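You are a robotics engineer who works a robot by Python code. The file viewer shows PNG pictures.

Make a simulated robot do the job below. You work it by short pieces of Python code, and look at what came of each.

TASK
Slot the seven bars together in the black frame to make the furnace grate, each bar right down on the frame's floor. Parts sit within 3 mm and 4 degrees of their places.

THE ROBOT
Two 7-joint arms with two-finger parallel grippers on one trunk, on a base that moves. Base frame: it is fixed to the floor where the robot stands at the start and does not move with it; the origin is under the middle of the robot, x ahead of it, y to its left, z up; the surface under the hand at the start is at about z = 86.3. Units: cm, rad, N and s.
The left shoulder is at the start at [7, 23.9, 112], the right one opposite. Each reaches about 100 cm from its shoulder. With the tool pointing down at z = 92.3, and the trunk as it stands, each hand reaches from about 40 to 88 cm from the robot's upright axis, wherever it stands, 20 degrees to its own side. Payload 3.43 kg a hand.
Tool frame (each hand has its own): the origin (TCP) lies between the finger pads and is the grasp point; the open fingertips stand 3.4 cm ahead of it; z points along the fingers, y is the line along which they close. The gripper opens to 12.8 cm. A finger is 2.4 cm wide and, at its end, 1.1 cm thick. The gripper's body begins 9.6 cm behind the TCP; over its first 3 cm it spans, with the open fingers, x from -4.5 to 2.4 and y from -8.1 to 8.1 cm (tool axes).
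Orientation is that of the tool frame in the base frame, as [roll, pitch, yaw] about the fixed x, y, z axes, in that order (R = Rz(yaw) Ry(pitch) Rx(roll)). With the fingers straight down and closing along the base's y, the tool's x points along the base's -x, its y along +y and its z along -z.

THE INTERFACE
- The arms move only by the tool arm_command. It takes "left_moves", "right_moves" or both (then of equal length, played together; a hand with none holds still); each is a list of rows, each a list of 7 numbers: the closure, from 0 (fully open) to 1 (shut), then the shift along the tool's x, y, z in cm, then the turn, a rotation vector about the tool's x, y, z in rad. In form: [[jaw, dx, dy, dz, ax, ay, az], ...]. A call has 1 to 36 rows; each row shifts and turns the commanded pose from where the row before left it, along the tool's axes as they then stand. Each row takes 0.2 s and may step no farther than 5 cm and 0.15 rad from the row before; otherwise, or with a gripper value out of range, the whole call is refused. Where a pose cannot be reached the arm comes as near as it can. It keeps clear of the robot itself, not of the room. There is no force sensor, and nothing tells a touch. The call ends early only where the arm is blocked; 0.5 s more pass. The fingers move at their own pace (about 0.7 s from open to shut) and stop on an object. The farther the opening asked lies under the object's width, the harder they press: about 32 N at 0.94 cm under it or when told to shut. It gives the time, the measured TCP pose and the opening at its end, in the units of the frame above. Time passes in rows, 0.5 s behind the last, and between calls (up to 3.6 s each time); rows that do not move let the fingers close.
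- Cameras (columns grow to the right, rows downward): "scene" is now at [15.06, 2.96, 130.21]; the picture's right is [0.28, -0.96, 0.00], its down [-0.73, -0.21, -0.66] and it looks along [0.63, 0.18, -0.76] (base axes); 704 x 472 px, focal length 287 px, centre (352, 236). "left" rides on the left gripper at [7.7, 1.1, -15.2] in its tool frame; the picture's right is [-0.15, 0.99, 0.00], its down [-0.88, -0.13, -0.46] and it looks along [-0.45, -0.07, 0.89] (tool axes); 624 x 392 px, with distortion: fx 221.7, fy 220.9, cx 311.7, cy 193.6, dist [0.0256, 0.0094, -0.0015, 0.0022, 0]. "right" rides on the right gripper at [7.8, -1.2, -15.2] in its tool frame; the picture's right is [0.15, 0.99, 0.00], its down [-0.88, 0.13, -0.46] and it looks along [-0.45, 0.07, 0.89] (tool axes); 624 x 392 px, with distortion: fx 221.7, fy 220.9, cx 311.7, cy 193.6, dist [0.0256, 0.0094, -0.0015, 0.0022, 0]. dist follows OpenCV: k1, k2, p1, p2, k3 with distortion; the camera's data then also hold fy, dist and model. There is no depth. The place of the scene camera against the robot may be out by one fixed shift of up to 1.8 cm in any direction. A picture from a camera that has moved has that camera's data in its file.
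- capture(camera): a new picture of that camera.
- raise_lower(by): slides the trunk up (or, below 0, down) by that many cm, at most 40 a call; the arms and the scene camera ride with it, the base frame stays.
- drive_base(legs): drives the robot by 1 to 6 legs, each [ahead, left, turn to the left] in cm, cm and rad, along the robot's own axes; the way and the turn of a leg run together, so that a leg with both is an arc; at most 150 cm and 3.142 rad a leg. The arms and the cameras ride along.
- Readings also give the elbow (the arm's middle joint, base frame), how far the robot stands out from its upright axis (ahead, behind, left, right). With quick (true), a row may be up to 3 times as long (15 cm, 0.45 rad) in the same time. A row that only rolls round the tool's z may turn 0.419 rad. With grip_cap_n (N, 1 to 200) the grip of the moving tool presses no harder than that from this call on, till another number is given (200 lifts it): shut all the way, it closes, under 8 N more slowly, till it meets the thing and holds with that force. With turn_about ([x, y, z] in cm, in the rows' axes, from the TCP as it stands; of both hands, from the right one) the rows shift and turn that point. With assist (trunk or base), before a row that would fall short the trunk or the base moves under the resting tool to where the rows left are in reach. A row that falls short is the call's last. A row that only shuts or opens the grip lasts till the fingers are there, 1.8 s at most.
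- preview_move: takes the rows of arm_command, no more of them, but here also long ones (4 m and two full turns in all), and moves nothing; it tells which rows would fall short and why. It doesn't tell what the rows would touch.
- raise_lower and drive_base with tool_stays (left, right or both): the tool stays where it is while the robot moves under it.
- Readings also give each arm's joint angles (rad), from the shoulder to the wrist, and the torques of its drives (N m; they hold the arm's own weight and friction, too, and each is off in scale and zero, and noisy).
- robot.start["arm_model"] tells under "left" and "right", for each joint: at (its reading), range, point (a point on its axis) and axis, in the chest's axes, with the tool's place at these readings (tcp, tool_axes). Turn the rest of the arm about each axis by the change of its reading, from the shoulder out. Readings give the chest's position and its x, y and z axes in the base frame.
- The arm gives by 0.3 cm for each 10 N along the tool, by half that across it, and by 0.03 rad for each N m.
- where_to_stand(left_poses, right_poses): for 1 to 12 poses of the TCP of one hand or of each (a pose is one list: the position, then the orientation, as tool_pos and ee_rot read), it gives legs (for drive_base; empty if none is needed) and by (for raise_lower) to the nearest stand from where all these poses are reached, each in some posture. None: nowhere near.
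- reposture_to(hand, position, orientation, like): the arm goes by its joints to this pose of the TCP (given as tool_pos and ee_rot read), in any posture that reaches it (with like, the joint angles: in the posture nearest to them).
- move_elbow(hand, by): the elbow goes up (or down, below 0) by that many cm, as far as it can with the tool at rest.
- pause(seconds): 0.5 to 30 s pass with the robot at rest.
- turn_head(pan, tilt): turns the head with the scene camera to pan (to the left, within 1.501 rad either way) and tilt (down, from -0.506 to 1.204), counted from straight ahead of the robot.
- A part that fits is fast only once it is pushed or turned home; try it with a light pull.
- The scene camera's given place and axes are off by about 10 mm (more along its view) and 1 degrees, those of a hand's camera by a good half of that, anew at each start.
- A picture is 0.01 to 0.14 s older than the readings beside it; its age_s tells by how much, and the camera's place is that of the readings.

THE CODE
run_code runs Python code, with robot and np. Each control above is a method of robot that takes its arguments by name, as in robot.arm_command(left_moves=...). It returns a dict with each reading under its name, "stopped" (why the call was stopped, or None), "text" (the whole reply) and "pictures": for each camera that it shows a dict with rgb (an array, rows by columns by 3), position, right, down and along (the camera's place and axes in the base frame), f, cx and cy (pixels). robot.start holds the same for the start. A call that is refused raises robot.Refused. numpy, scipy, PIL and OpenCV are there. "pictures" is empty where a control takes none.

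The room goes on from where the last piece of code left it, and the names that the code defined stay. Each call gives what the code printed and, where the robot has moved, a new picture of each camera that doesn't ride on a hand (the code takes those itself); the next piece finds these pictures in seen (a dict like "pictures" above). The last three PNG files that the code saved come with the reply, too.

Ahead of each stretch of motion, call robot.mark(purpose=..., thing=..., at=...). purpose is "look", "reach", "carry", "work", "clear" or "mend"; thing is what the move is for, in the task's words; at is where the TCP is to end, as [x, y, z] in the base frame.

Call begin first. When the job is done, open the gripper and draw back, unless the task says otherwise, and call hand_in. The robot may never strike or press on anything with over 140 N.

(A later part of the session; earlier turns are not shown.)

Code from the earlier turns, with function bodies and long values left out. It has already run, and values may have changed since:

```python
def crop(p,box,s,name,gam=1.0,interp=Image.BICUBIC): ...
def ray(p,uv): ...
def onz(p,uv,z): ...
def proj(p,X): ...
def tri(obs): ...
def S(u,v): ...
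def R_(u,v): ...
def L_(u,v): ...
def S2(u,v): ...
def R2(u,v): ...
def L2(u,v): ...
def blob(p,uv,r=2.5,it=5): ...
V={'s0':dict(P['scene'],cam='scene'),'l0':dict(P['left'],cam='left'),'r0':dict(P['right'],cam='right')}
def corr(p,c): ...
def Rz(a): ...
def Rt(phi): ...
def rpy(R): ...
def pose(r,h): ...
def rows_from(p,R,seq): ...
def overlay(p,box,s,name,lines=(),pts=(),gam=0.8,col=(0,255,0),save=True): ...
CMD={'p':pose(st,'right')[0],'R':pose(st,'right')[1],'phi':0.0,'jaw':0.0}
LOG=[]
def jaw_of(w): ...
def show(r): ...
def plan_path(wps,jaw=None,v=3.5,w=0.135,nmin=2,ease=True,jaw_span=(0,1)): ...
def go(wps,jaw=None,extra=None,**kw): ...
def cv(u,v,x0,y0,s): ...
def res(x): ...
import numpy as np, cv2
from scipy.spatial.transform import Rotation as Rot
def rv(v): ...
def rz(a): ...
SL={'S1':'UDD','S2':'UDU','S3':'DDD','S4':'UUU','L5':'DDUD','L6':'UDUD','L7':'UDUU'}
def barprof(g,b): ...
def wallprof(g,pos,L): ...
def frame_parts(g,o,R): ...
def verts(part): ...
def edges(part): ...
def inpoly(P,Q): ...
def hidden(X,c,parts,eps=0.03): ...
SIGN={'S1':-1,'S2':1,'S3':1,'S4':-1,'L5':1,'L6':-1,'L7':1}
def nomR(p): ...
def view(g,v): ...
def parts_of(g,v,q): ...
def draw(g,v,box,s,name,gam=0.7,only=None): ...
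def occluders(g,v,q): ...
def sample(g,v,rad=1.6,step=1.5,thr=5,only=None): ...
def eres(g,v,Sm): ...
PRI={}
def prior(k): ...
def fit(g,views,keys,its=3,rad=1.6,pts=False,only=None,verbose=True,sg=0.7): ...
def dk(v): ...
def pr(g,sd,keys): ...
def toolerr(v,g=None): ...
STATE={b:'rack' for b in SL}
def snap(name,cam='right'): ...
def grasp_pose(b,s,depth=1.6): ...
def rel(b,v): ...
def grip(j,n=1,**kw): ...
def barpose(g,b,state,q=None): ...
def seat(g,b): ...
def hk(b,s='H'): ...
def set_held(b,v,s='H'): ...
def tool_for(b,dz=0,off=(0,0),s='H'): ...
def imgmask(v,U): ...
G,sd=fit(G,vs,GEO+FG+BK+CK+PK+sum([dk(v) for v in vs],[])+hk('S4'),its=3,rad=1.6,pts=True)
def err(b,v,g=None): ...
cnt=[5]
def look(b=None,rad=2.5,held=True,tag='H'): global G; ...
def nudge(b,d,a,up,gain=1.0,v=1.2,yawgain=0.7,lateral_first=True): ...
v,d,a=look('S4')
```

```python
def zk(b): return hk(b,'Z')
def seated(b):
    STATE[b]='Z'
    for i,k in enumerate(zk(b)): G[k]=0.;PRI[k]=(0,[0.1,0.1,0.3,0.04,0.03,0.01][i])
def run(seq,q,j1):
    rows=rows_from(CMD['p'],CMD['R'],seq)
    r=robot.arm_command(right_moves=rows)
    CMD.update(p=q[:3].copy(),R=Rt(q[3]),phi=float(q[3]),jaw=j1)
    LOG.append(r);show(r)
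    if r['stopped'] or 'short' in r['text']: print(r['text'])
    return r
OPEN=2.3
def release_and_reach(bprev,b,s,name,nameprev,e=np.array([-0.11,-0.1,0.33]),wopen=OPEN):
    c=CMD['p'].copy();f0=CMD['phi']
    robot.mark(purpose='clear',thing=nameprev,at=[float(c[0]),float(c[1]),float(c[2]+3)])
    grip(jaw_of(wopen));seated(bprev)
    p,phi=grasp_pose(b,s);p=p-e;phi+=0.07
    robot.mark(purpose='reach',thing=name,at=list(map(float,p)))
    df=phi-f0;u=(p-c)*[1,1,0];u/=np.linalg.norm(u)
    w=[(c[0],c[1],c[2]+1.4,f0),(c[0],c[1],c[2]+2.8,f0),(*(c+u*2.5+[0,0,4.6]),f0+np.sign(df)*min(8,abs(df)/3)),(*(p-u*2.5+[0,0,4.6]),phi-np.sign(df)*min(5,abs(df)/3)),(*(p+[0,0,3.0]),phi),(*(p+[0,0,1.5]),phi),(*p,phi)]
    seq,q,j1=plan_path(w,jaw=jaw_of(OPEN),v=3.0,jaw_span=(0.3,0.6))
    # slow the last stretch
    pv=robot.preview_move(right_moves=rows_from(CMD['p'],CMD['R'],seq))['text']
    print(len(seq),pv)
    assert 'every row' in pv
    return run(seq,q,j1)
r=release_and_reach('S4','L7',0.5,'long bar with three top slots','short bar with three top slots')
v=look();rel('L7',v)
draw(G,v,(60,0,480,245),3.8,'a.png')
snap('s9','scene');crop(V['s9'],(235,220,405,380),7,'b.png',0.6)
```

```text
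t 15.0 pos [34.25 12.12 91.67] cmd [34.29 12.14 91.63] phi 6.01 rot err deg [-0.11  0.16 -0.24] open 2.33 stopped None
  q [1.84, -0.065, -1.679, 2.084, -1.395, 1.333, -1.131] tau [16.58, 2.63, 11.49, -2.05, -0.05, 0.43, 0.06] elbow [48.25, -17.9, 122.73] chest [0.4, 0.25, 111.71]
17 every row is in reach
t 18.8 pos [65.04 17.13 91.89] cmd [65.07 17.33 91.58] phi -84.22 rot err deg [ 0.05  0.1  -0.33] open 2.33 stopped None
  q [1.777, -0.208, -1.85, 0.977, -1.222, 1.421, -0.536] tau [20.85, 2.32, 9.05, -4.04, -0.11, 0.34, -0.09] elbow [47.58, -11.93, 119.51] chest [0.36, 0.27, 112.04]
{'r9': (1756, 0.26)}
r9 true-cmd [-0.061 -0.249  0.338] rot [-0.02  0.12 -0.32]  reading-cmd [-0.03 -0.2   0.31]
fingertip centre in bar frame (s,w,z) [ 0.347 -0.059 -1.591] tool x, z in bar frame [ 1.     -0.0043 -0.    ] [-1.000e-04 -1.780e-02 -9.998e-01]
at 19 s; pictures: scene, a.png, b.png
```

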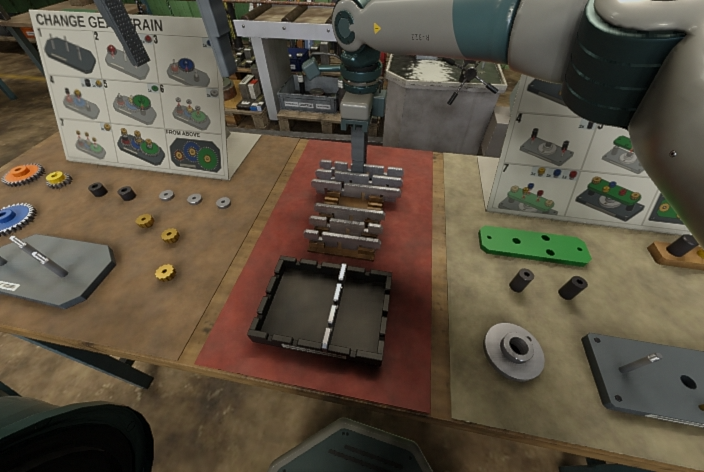

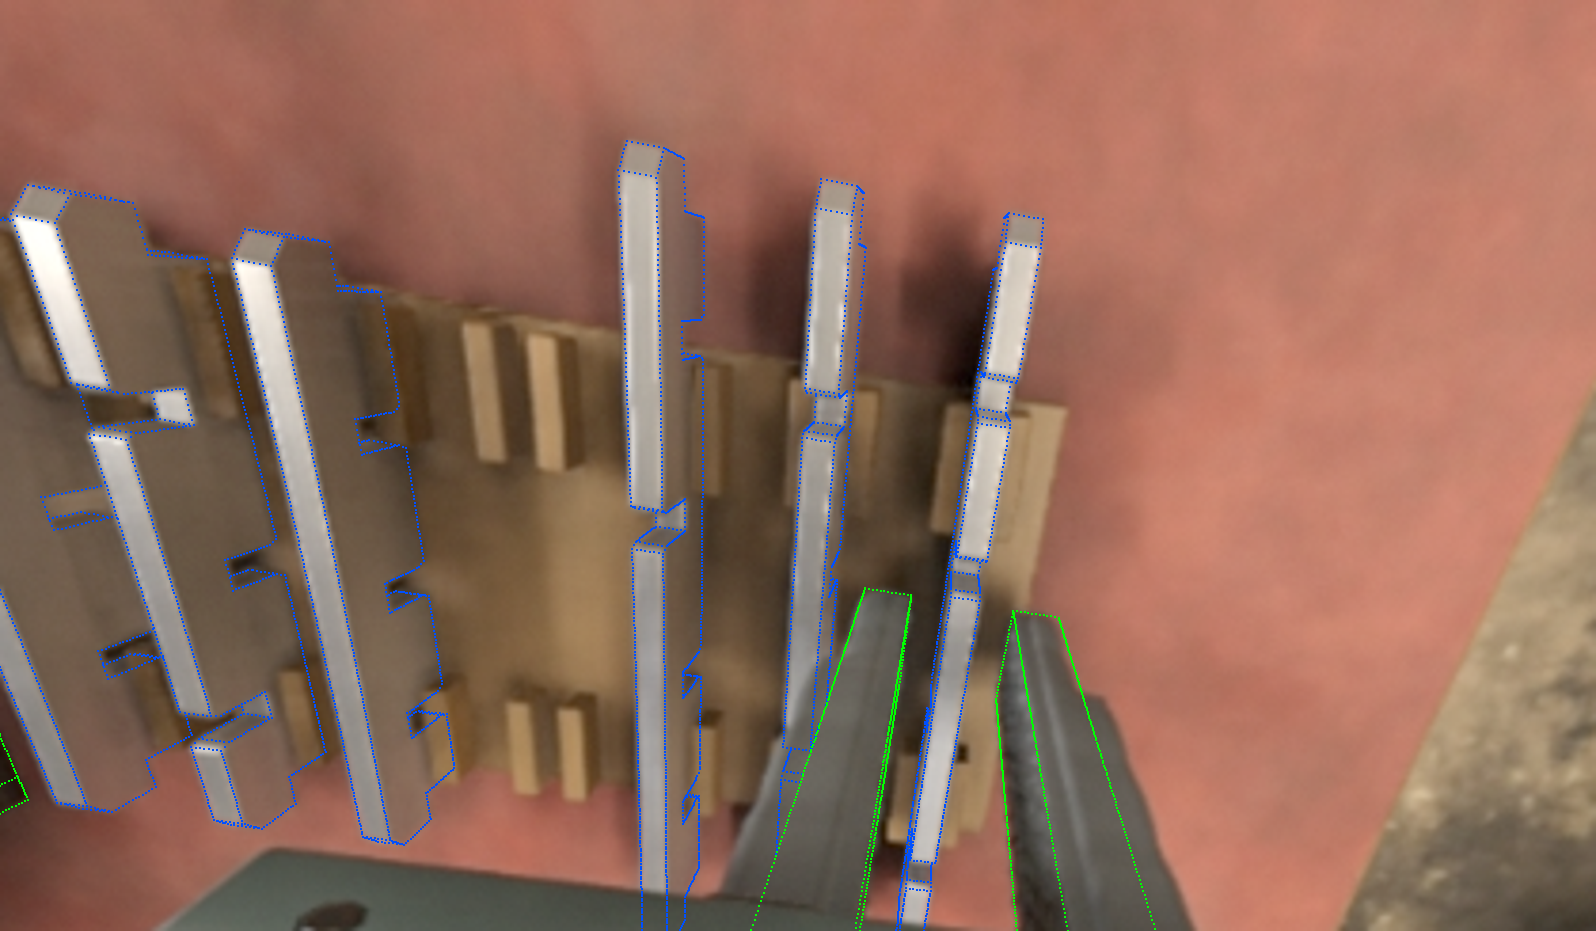

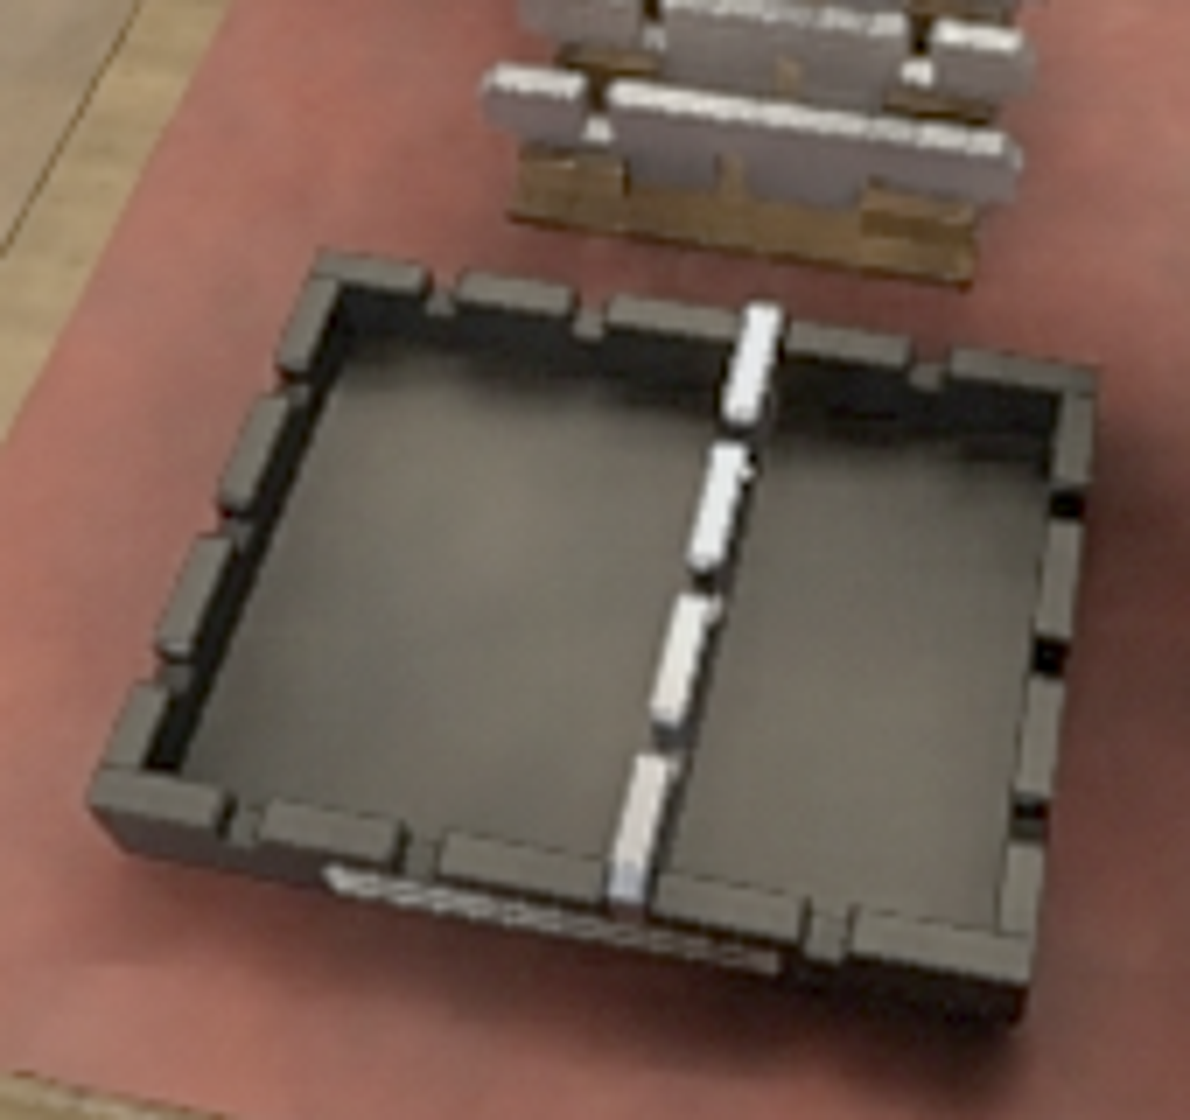

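```python
HOV={}
def pick_and_hover(b,v,name,e,up=3.7,phi_add=0):
    global G
    q=view(G,v);o,R=barpose(G,b,'rack');h=q['TR'].T@(o-q['Tp'])
    Rb=np.diag([1.,-1,-1]) if SIGN[b]>0 else np.diag([-1.,1,-1])
    pit=Rot.from_matrix(q['TR'].T@R@Rb.T).as_rotvec()[1]
    for i,x in enumerate([h[0],-0.072,h[2],0.0,pit,0.0005]): G[f'H{b}{i}']=x;PRI[f'H{b}{i}']=(x,[0.04,0.02,0.03,0.004,0.004,0.003][i])
    r=grip(1.0);STATE[b]='H'
    assert 0.3<r['right_opening']<0.8
    h0=np.array([G[k] for k in hk(b)])
    v1=look()
    G,sd=fit(G,[v1],hk(b),its=3,rad=1.6,only=[b],verbose=False)
    print('held',np.array([G[k] for k in hk(b)]).round(3),'change',(np.array([G[k] for k in hk(b)])-h0).round(3))
    p,phi=tool_for(b,up);p=p-np.array(e);phi+=phi_add;print('hover',p,phi)
    robot.mark(purpose='carry',thing=name,at=list(map(float,p-[0,0,up])))
    c=CMD['p'].copy();f0=CMD['phi'];df=phi-f0;u=(p-c)*[1,1,0];u/=np.linalg.norm(u)
    w=[(c[0],c[1],c[2]+2.0,f0),(c[0],c[1],c[2]+4.0,f0),(*(c+u*2.2+[0,0,5.7]),f0+np.sign(df)*min(8,abs(df)/4)),(*(p-u*2.0+[0,0,1.7]),phi-np.sign(df)*min(5,abs(df)/4)),(*(p+[0,0,.5]),phi),(*p,phi)]
    seq,q,j1=plan_path(w,v=2.8)
    pv=robot.preview_move(right_moves=rows_from(CMD['p'],CMD['R'],seq))['text'];print(len(seq),pv)
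    assert 'every row' in pv
    run(seq,q,j1)
    return look(b,rad=3)
def seatfit(vs,bs):
    global G
    ks=sum([zk(b) for b in bs],[])
    G,sd=fit(G,vs,ks+sum([dk(v) for v in vs],[]),its=3,rad=1.6,only=['w','floor']+bs)
    for b in bs: print(b,'along,across,up',np.array([G[k] for k in zk(b)[:3]]).round(3),'lean,pitch,yaw',np.degrees([G[k] for k in zk(b)[3:]]).round(2),'sd',np.array([sd[k] for k in zk(b)]).round(3))
v,d,a=pick_and_hover('L7',v,'long bar with three top slots',(-0.09,-0.05,0.22))
seatfit([v],['S4']);d,a=err('L7',v)
draw(G,v,(150,0,480,250),4.8,'a.png',0.6)
snap('s11','scene');crop(V['s11'],(235,220,405,380),7,'b.png',0.6)
```

```text
t 19.8 pos [65.04 17.18 91.87] cmd [65.07 17.33 91.58] phi -84.22 rot err deg [-0.08  0.2  -0.33] open 0.58 stopped None
  q [1.775, -0.211, -1.85, 0.972, -1.222, 1.424, -0.539] tau [21.09, 2.92, 8.69, -4.25, -0.16, 0.48, -0.03] elbow [47.71, -11.87, 119.61] chest [0.34, 0.28, 112.04]
{'r10': (1656, 0.26)}
r10 true-cmd [-0.063 -0.186  0.304] rot [-0.08  0.22 -0.26]  reading-cmd [-0.03 -0.15  0.29]
held [-3.020e-01 -7.000e-02  1.818e+00 -0.000e+00 -1.000e-03  0.000e+00] change [-0.039  0.002  0.005 -0.    -0.001 -0.   ]
hover [32.44570713 13.880193   95.43300381] -84.28312177205994
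16 every row is in reach
t 23.5 pos [32.39 13.95 95.45] cmd [32.45 13.88 95.43] phi -84.28 rot err deg [ 0.02 -0.2  -0.09] open 0.58 stopped None
  q [2.073, -0.127, -1.733, 2.059, -1.211, 1.157, 0.4] tau [15.94, 7.27, 10.9, -4.05, -0.09, 0.36, 0.01] elbow [44.08, -15.42, 131.74] chest [0.36, 0.16, 111.94]
{'r11': (1754, 0.25)}
r11 true-cmd [-0.056 -0.09   0.136] rot [ 0.04 -0.13 -0.09]  reading-cmd [-0.06  0.07  0.02]
L7 r11 offset along,across,up [-0.042 -0.033  3.616] lean,pitch,yaw deg [-0.15  0.02 -0.09]
  in-hand change [ 0.008  0.012 -0.034 -0.002 -0.012  0.001]
L7 r11 offset along,across,up [-0.034 -0.045  3.65 ] lean,pitch,yaw deg [-0.27  0.72 -0.14]
{'r11': (541, 0.26)}
S4 along,across,up [-0.032 -0.017  0.089] lean,pitch,yaw [ 0.44  0.23 -0.05] sd [0.04  0.033 0.071 0.011 0.015 0.007]
L7 r11 offset along,across,up [-0.053 -0.042  3.687] lean,pitch,yaw deg [-0.12  0.01 -0.09]
at 23 s; pictures: scene, a.png, b.png
```

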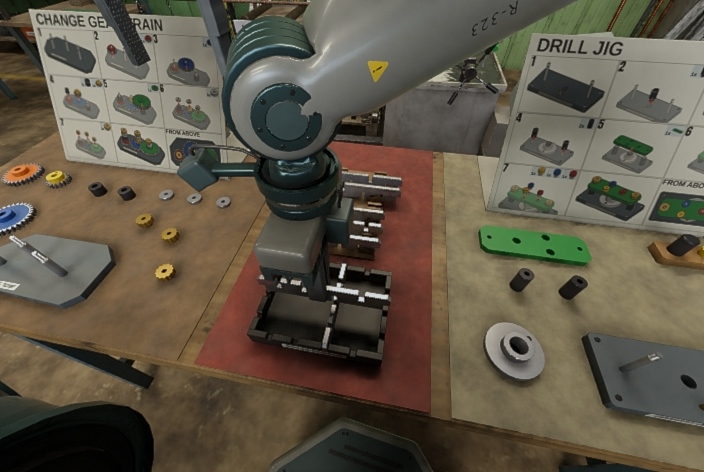

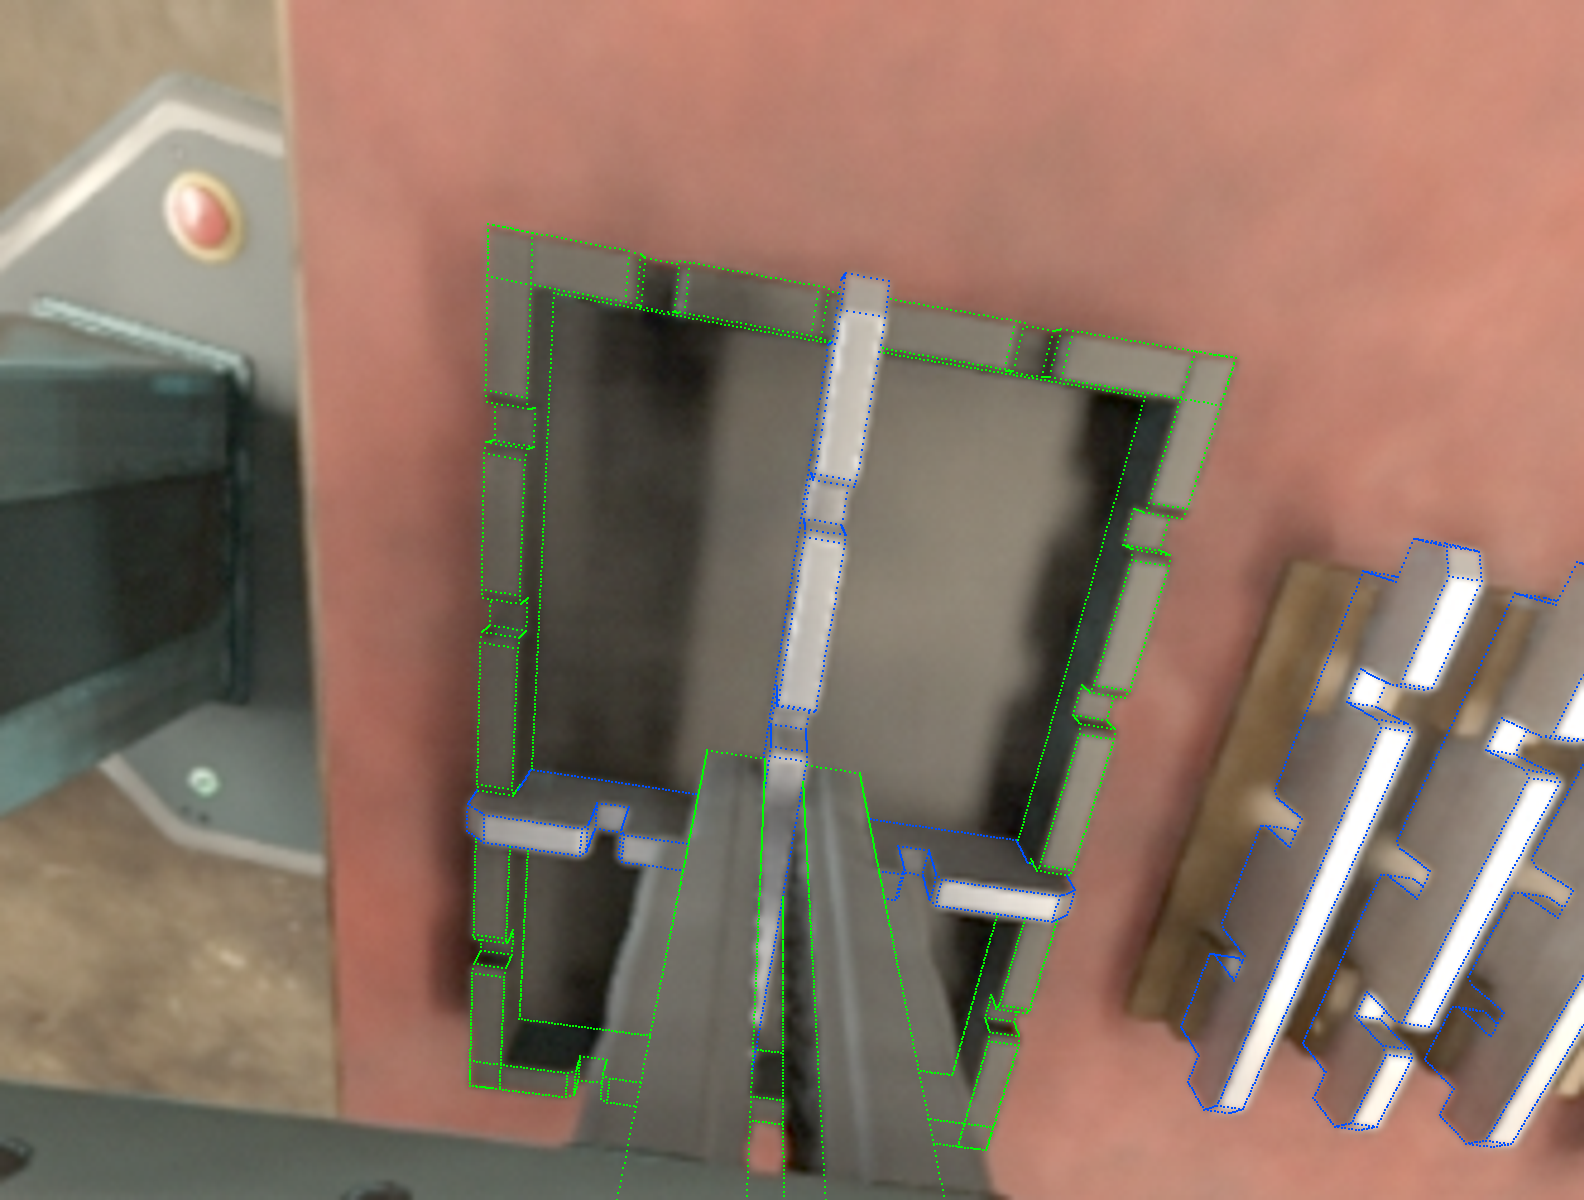

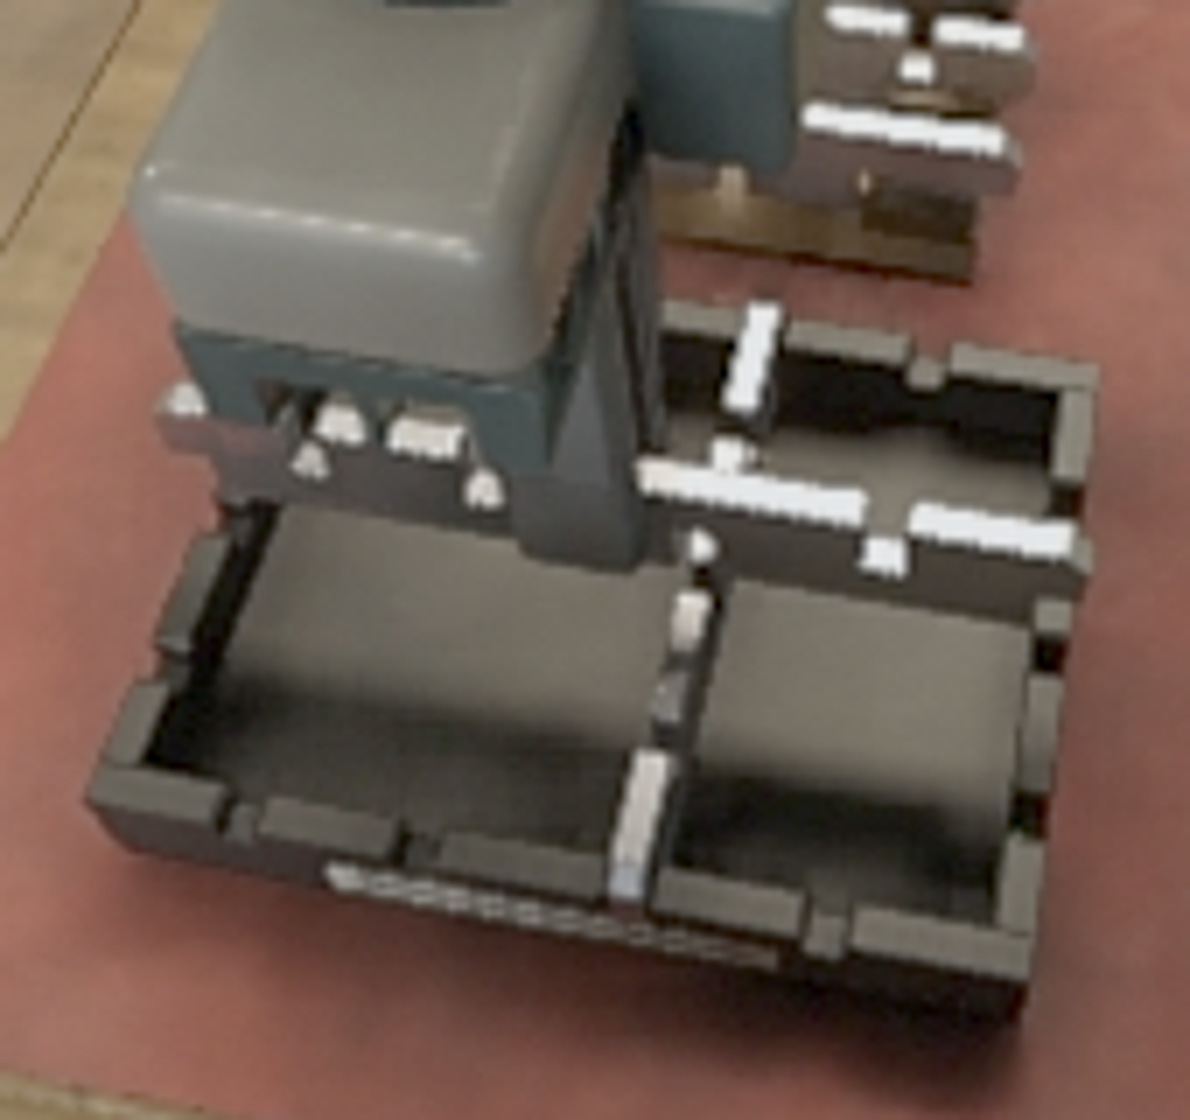

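```python
nudge('L7',d,a,2.35,v=1.0,gain=0.8)
v,d,a=look('L7')
if max(abs(d[0]),abs(d[1]))<0.09 and abs(d[2]-2.35)<0.2:
    nudge('L7',d,a,0.85,v=0.9,gain=0.6,yawgain=0.4)
    v,d,a=look('L7')
draw(G,v,(200,0,440,250),5.5,'a.png',0.6)
```

```text
t 24.9 pos [32.42 13.87 94.19] cmd [32.41 13.92 94.1 ] phi -84.22 rot err deg [ 0.02 -0.2  -0.15] open 0.58 stopped None
  q [2.058, -0.138, -1.756, 2.066, -1.241, 1.14, 0.415] tau [14.83, 9.22, 11.1, -4.32, -0.15, 0.34, 0.02] elbow [44.23, -14.65, 131.11] chest [0.33, 0.17, 111.94]
{'r12': (1705, 0.28)}
r12 true-cmd [-0.053 -0.134  0.144] rot [ 0.08 -0.14 -0.13]  reading-cmd [ 0.01 -0.05  0.09]
L7 r12 offset along,across,up [-0.043  0.004  2.286] lean,pitch,yaw deg [-0.16 -0.01 -0.07]
  in-hand change [ 0.011  0.013 -0.046 -0.002 -0.014  0.001]
L7 r12 offset along,across,up [-0.033 -0.009  2.333] lean,pitch,yaw deg [-0.25  0.8  -0.12]
t 26.0 pos [32.23 13.82 92.76] cmd [32.4  13.94 92.66] phi -84.19 rot err deg [ 0.02 -0.2  -0.18] open 0.58 stopped None
  q [2.047, -0.15, -1.787, 2.072, -1.265, 1.112, 0.428] tau [15.35, 7.98, 10.6, -3.88, -0.14, 0.65, 0.02] elbow [44.71, -14.27, 130.5] chest [0.33, 0.18, 111.94]
{'r13': (1759, 0.29)}
r13 true-cmd [-0.05  -0.147  0.149] rot [ 0.04 -0.13 -0.16]  reading-cmd [-0.17 -0.12  0.1 ]
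L7 r13 offset along,across,up [-0.032  0.004  0.854] lean,pitch,yaw deg [-0.15  0.02 -0.07]
  in-hand change [ 0.015  0.012 -0.05  -0.002 -0.015  0.001]
L7 r13 offset along,across,up [-0.017 -0.008  0.904] lean,pitch,yaw deg [-0.24  0.86 -0.14]
at 26 s; pictures: scene, a.png
```

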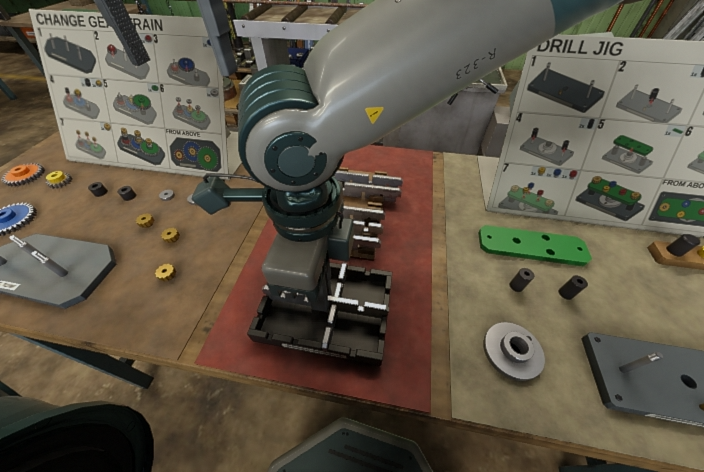

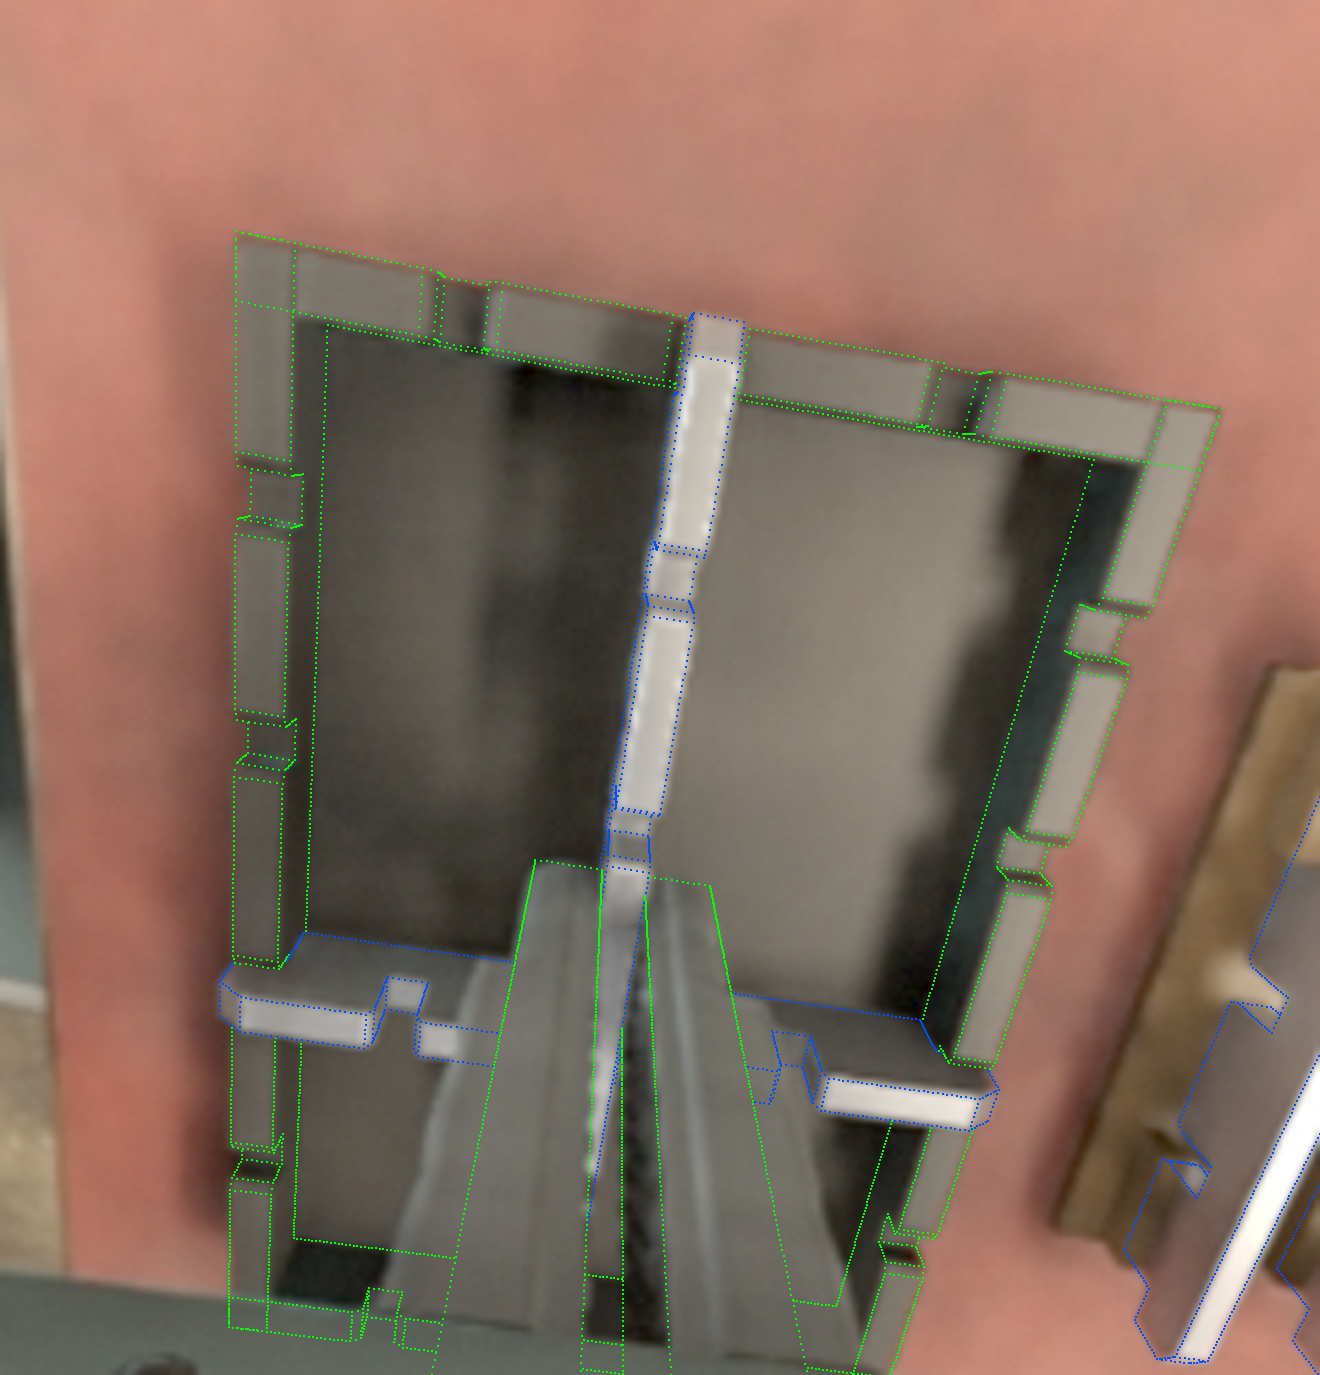

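```python
nudge('L7',d,a,-0.2,v=0.7,gain=0.3,yawgain=0.0,lateral_first=False)
v,d,a=look('L7')
snap('s14','scene');crop(V['s14'],(235,240,405,380),7,'b.png',0.6)
```

```text
t 27.0 pos [32.38 13.89 91.81] cmd [32.4  13.95 91.6 ] phi -84.19 rot err deg [-0.09 -0.22 -0.18] open 0.58 stopped None
  q [2.035, -0.157, -1.803, 2.073, -1.286, 1.101, 0.438] tau [14.2, 8.82, 9.39, -3.22, -0.26, 0.25, 0.22] elbow [44.68, -14.12, 130.21] chest [0.32, 0.19, 111.94]
{'r14': (1662, 0.32)}
r14 true-cmd [-0.067 -0.155  0.265] rot [ 0.01 -0.15 -0.14]  reading-cmd [-0.02 -0.06  0.21]
L7 r14 offset along,across,up [-0.029  0.02  -0.084] lean,pitch,yaw deg [-0.16  0.06 -0.05]
  in-hand change [ 0.015  0.013 -0.051 -0.001 -0.016  0.001]
L7 r14 offset along,across,up [-0.014  0.008 -0.032] lean,pitch,yaw deg [-0.25  0.95 -0.14]
at 27 s; pictures: scene, b.png
```

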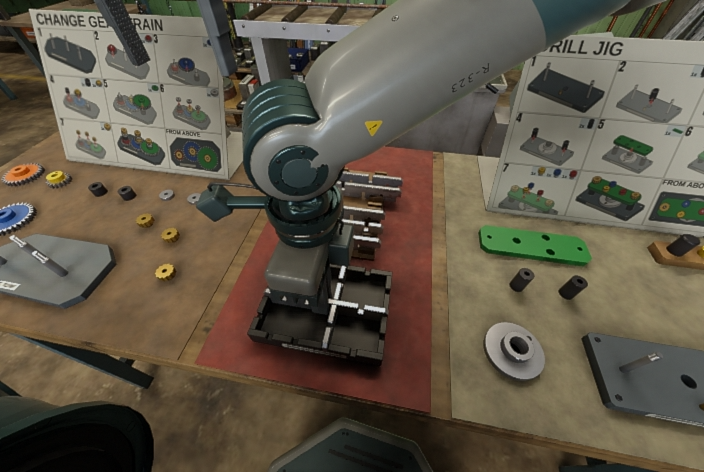

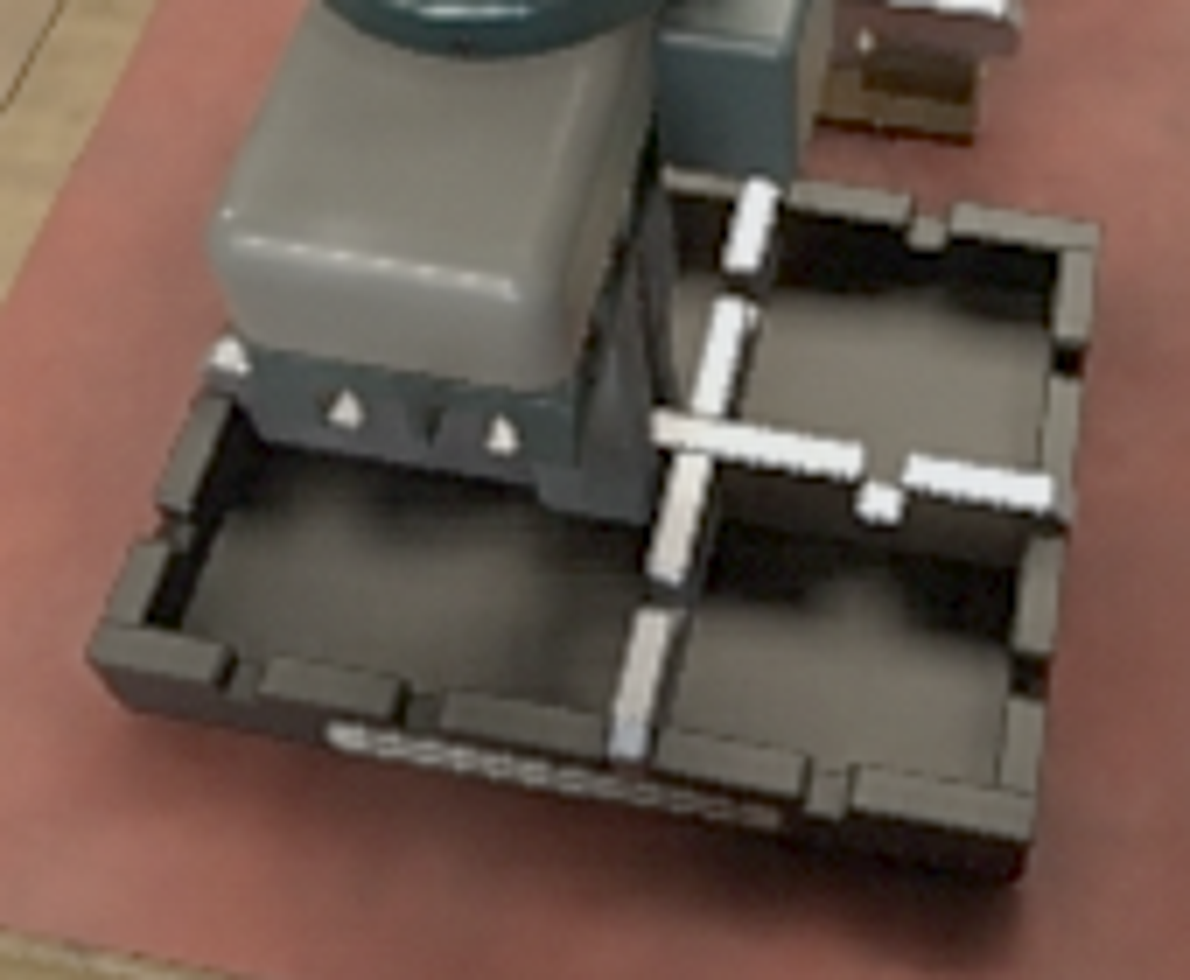

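```python
r=release_and_reach('L7','S2',1.5,'short bar with two top slots','long bar with three top slots',e=np.array([-0.09,-0.13,0.3]))
v=look();rel('S2',v)
draw(G,v,(0,0,480,245),3.3,'a.png')
```

```text
t 27.7 pos [32.27 13.91 91.7 ] cmd [32.4  13.95 91.6 ] phi -84.19 rot err deg [-0.09 -0.22 -0.18] open 2.29 stopped None
  q [2.035, -0.159, -1.805, 2.073, -1.286, 1.101, 0.44] tau [15.41, 6.4, 10.29, -3.95, -0.12, 0.56, -0.21] elbow [44.69, -14.19, 129.89] chest [0.32, 0.17, 111.94]
10 every row is in reach
t 30.2 pos [47.95 16.7  91.8 ] cmd [48.03 16.64 91.61] phi -84.29 rot err deg [-0.05 -0.04 -0.02] open 2.29 stopped None
  q [1.913, -0.113, -1.85, 1.642, -1.241, 1.246, -0.016] tau [18.14, 5.62, 11.47, -3.31, -0.13, 0.2, 0.1] elbow [47.02, -15.69, 125.45] chest [0.46, 0.12, 112.1]
{'r15': (2412, 0.3)}
r15 true-cmd [-0.119 -0.141  0.315] rot [-0.17  0.   -0.06]  reading-cmd [-0.08  0.06  0.19]
fingertip centre in bar frame (s,w,z) [ 1.482  0.038 -1.585] tool x, z in bar frame [ 1.0e+00  1.0e-04 -2.9e-03] [-0.0029  0.005  -1.    ]
at 30 s; pictures: scene, a.png
```

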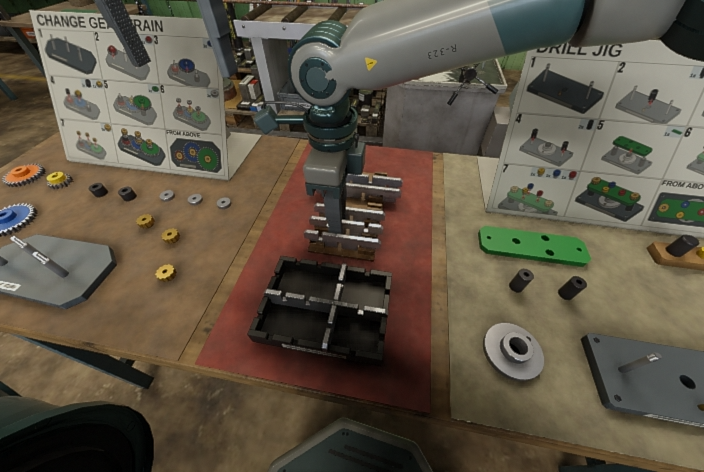

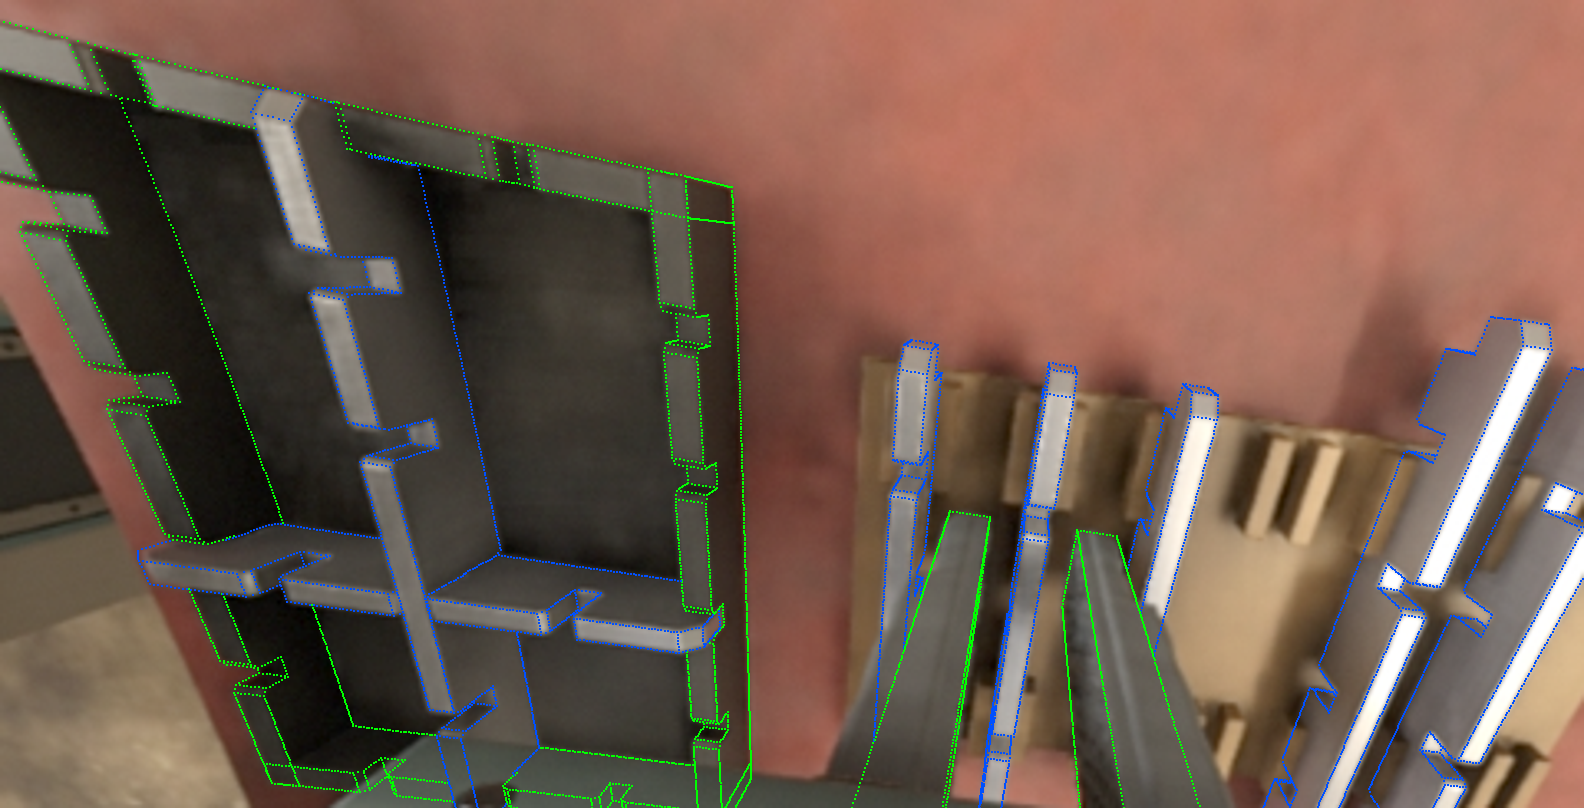

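```python
seatfit([v],['S4','L7'])
v,d,a=pick_and_hover('S2',v,'short bar with two top slots',(-0.06,-0.1,0.15))
draw(G,v,(160,40,480,260),5,'a.png',0.6)
```

```text
{'r15': (1576, 0.24)}
S4 along,across,up [0.036 0.021 0.084] lean,pitch,yaw [ 0.27 -0.15  0.17] sd [0.046 0.041 0.069 0.006 0.006 0.003]
L7 along,across,up [-0.043 -0.035  0.03 ] lean,pitch,yaw [-0.52 -0.34 -0.48] sd [0.012 0.034 0.042 0.006 0.005 0.005]
t 30.7 pos [47.98 16.68 91.8 ] cmd [48.03 16.64 91.61] phi -84.29 rot err deg [-0.17 -0.05 -0.02] open 0.54 stopped None
  q [1.913, -0.113, -1.85, 1.641, -1.239, 1.248, -0.017] tau [17.91, 4.23, 11.27, -3.93, -0.02, 0.53, 0.08] elbow [47.02, -15.69, 125.45] chest [0.47, 0.12, 112.09]
{'r16': (2346, 0.25)}
r16 true-cmd [-0.089 -0.154  0.296] rot [-0.22  0.06 -0.04]  reading-cmd [-0.05  0.04  0.19]
held [-1.359 -0.074  1.819  0.     0.003  0.   ] change [ 0.049 -0.002  0.006  0.    -0.001 -0.   ]
hover [33.52631115 19.87573195 95.50345978] -174.28234028023618
16 every row is in reach
t 34.5 pos [33.4  19.69 95.61] cmd [33.53 19.88 95.5 ] phi -174.28 rot err deg [-0.18 -0.31  0.18] open 0.6 stopped None
  q [2.32, -0.305, -1.913, 1.869, -0.909, 0.915, 1.71] tau [14.22, 14.87, 8.18, -4.5, -0.08, 0.34, 0.02] elbow [37.03, -8.14, 138.25] chest [0.41, 0.15, 112.07]
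{'r17': (1138, 0.23)}
r17 true-cmd [-0.209 -0.142  0.277] rot [-0.22 -0.18  0.09]  reading-cmd [-0.13 -0.19  0.11]
S2 r17 offset along,across,up [-0.147 -0.037  3.823] lean,pitch,yaw deg [-0.23 -0.35  0.09]
  in-hand change [-0.06  -0.014 -0.015 -0.006  0.006  0.003]
S2 r17 offset along,across,up [-0.208 -0.024  3.837] lean,pitch,yaw deg [-0.56 -0.72 -0.06]
at 34 s; pictures: scene, a.png
```

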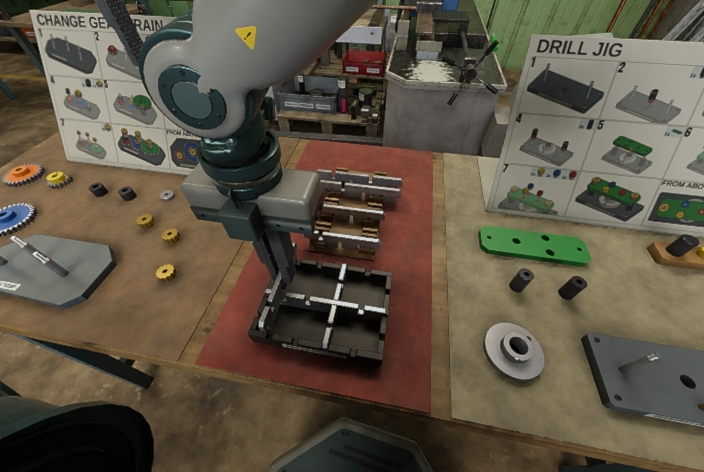

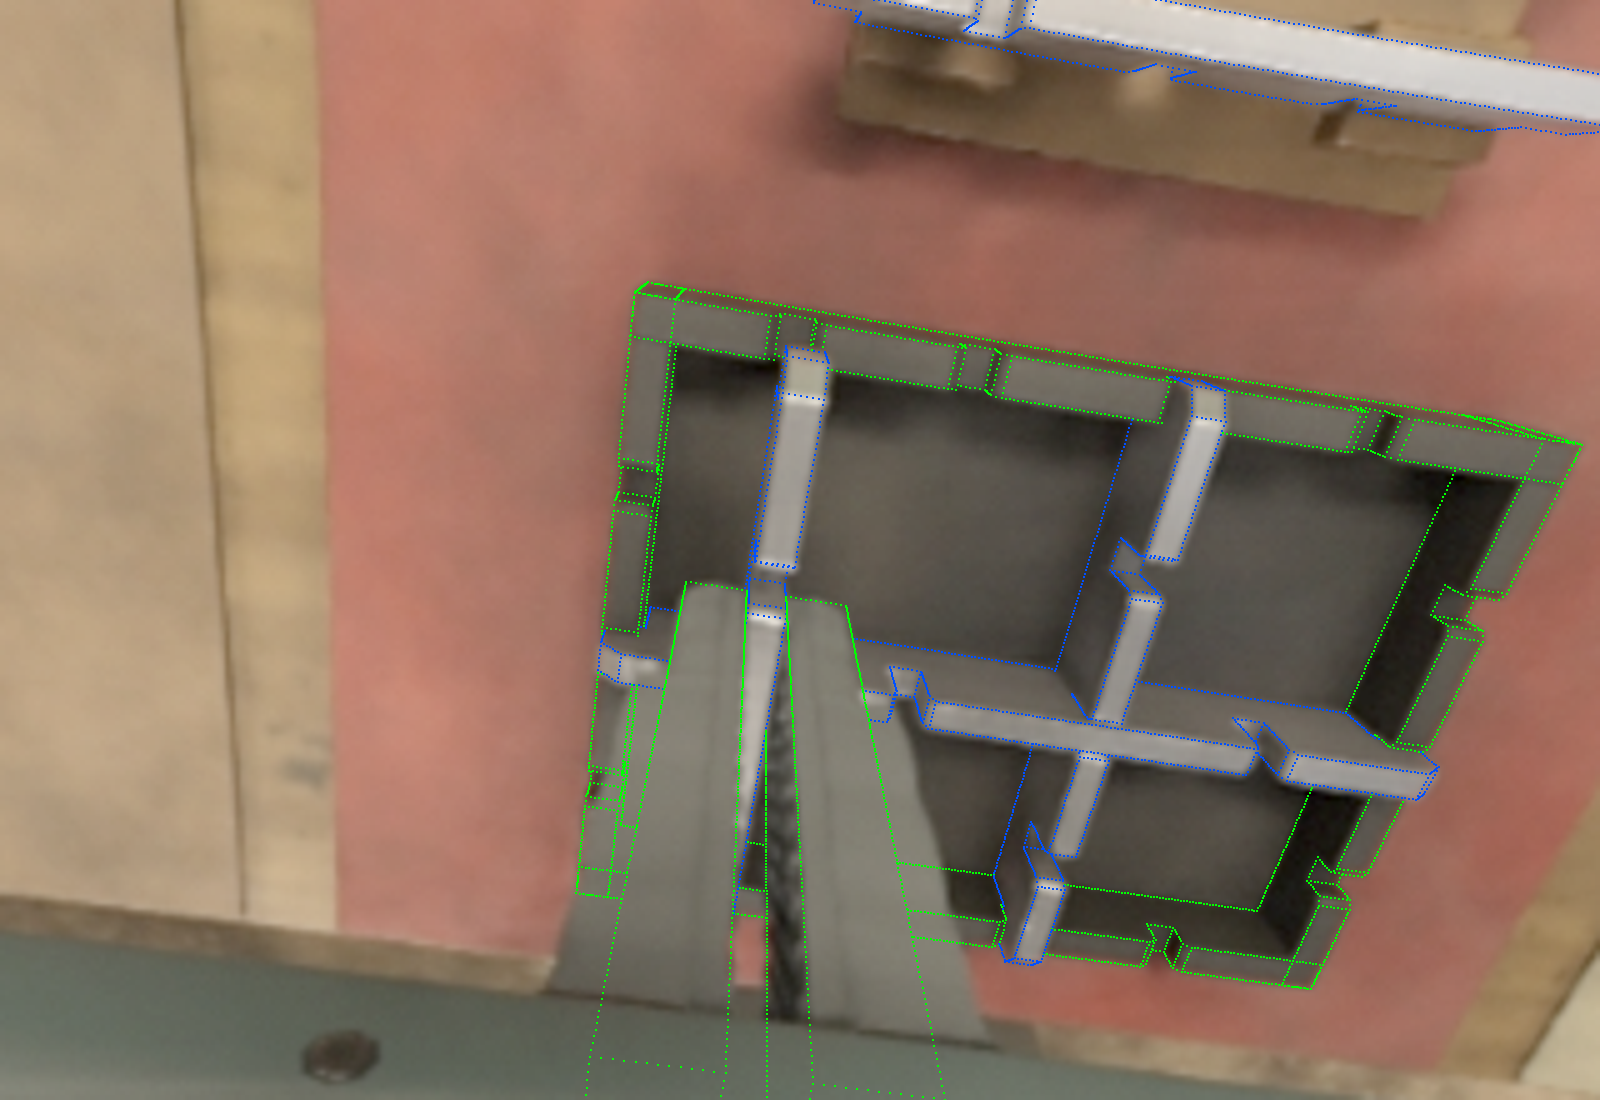

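```python
q=view(G,'r16');o,R=barpose(G,'S2','rack');print(q['TR'].T@(o-q['Tp']))
q=view(G,'r10');o,R=barpose(G,'L7','rack');print(q['TR'].T@(o-q['Tp']))
G['HS20']=-1.395
d,a=err('S2',v)
nudge('S2',d,a,2.45,v=1.0,gain=0.95,yawgain=0)
v,d,a=look('S2')
snap('s18','scene');crop(V['s18'],(235,240,405,380),7,'b.png',0.6)
```

```text
[-1.38601529 -0.04749504  1.80663346]
[-0.32453966 -0.08092069  1.77938978]
S2 r17 offset along,across,up [-0.184 -0.037  3.823] lean,pitch,yaw deg [-0.23 -0.35  0.09]
t 35.8 pos [33.6  19.93 94.23] cmd [33.69 19.93 94.13] phi -174.28 rot err deg [-0.18 -0.31  0.18] open 0.6 stopped None
  q [2.262, -0.304, -1.904, 1.873, -0.984, 0.937, 1.759] tau [13.78, 15.56, 8.71, -5.49, 0.14, 0.53, -0.11] elbow [38.56, -8.29, 136.41] chest [0.29, 0.28, 111.97]
{'r18': (1226, 0.25)}
r18 true-cmd [-0.245 -0.184  0.275] rot [-0.21 -0.07  0.12]  reading-cmd [-0.09 -0.    0.1 ]
S2 r18 offset along,across,up [-0.063 -0.033  2.451] lean,pitch,yaw deg [-0.2  -0.23  0.13]
  in-hand change [-0.069 -0.007  0.091 -0.005  0.01   0.003]
S2 r18 offset along,across,up [-0.133 -0.026  2.36 ] lean,pitch,yaw deg [-0.47 -0.81 -0.06]
at 36 s; pictures: scene, b.png
```

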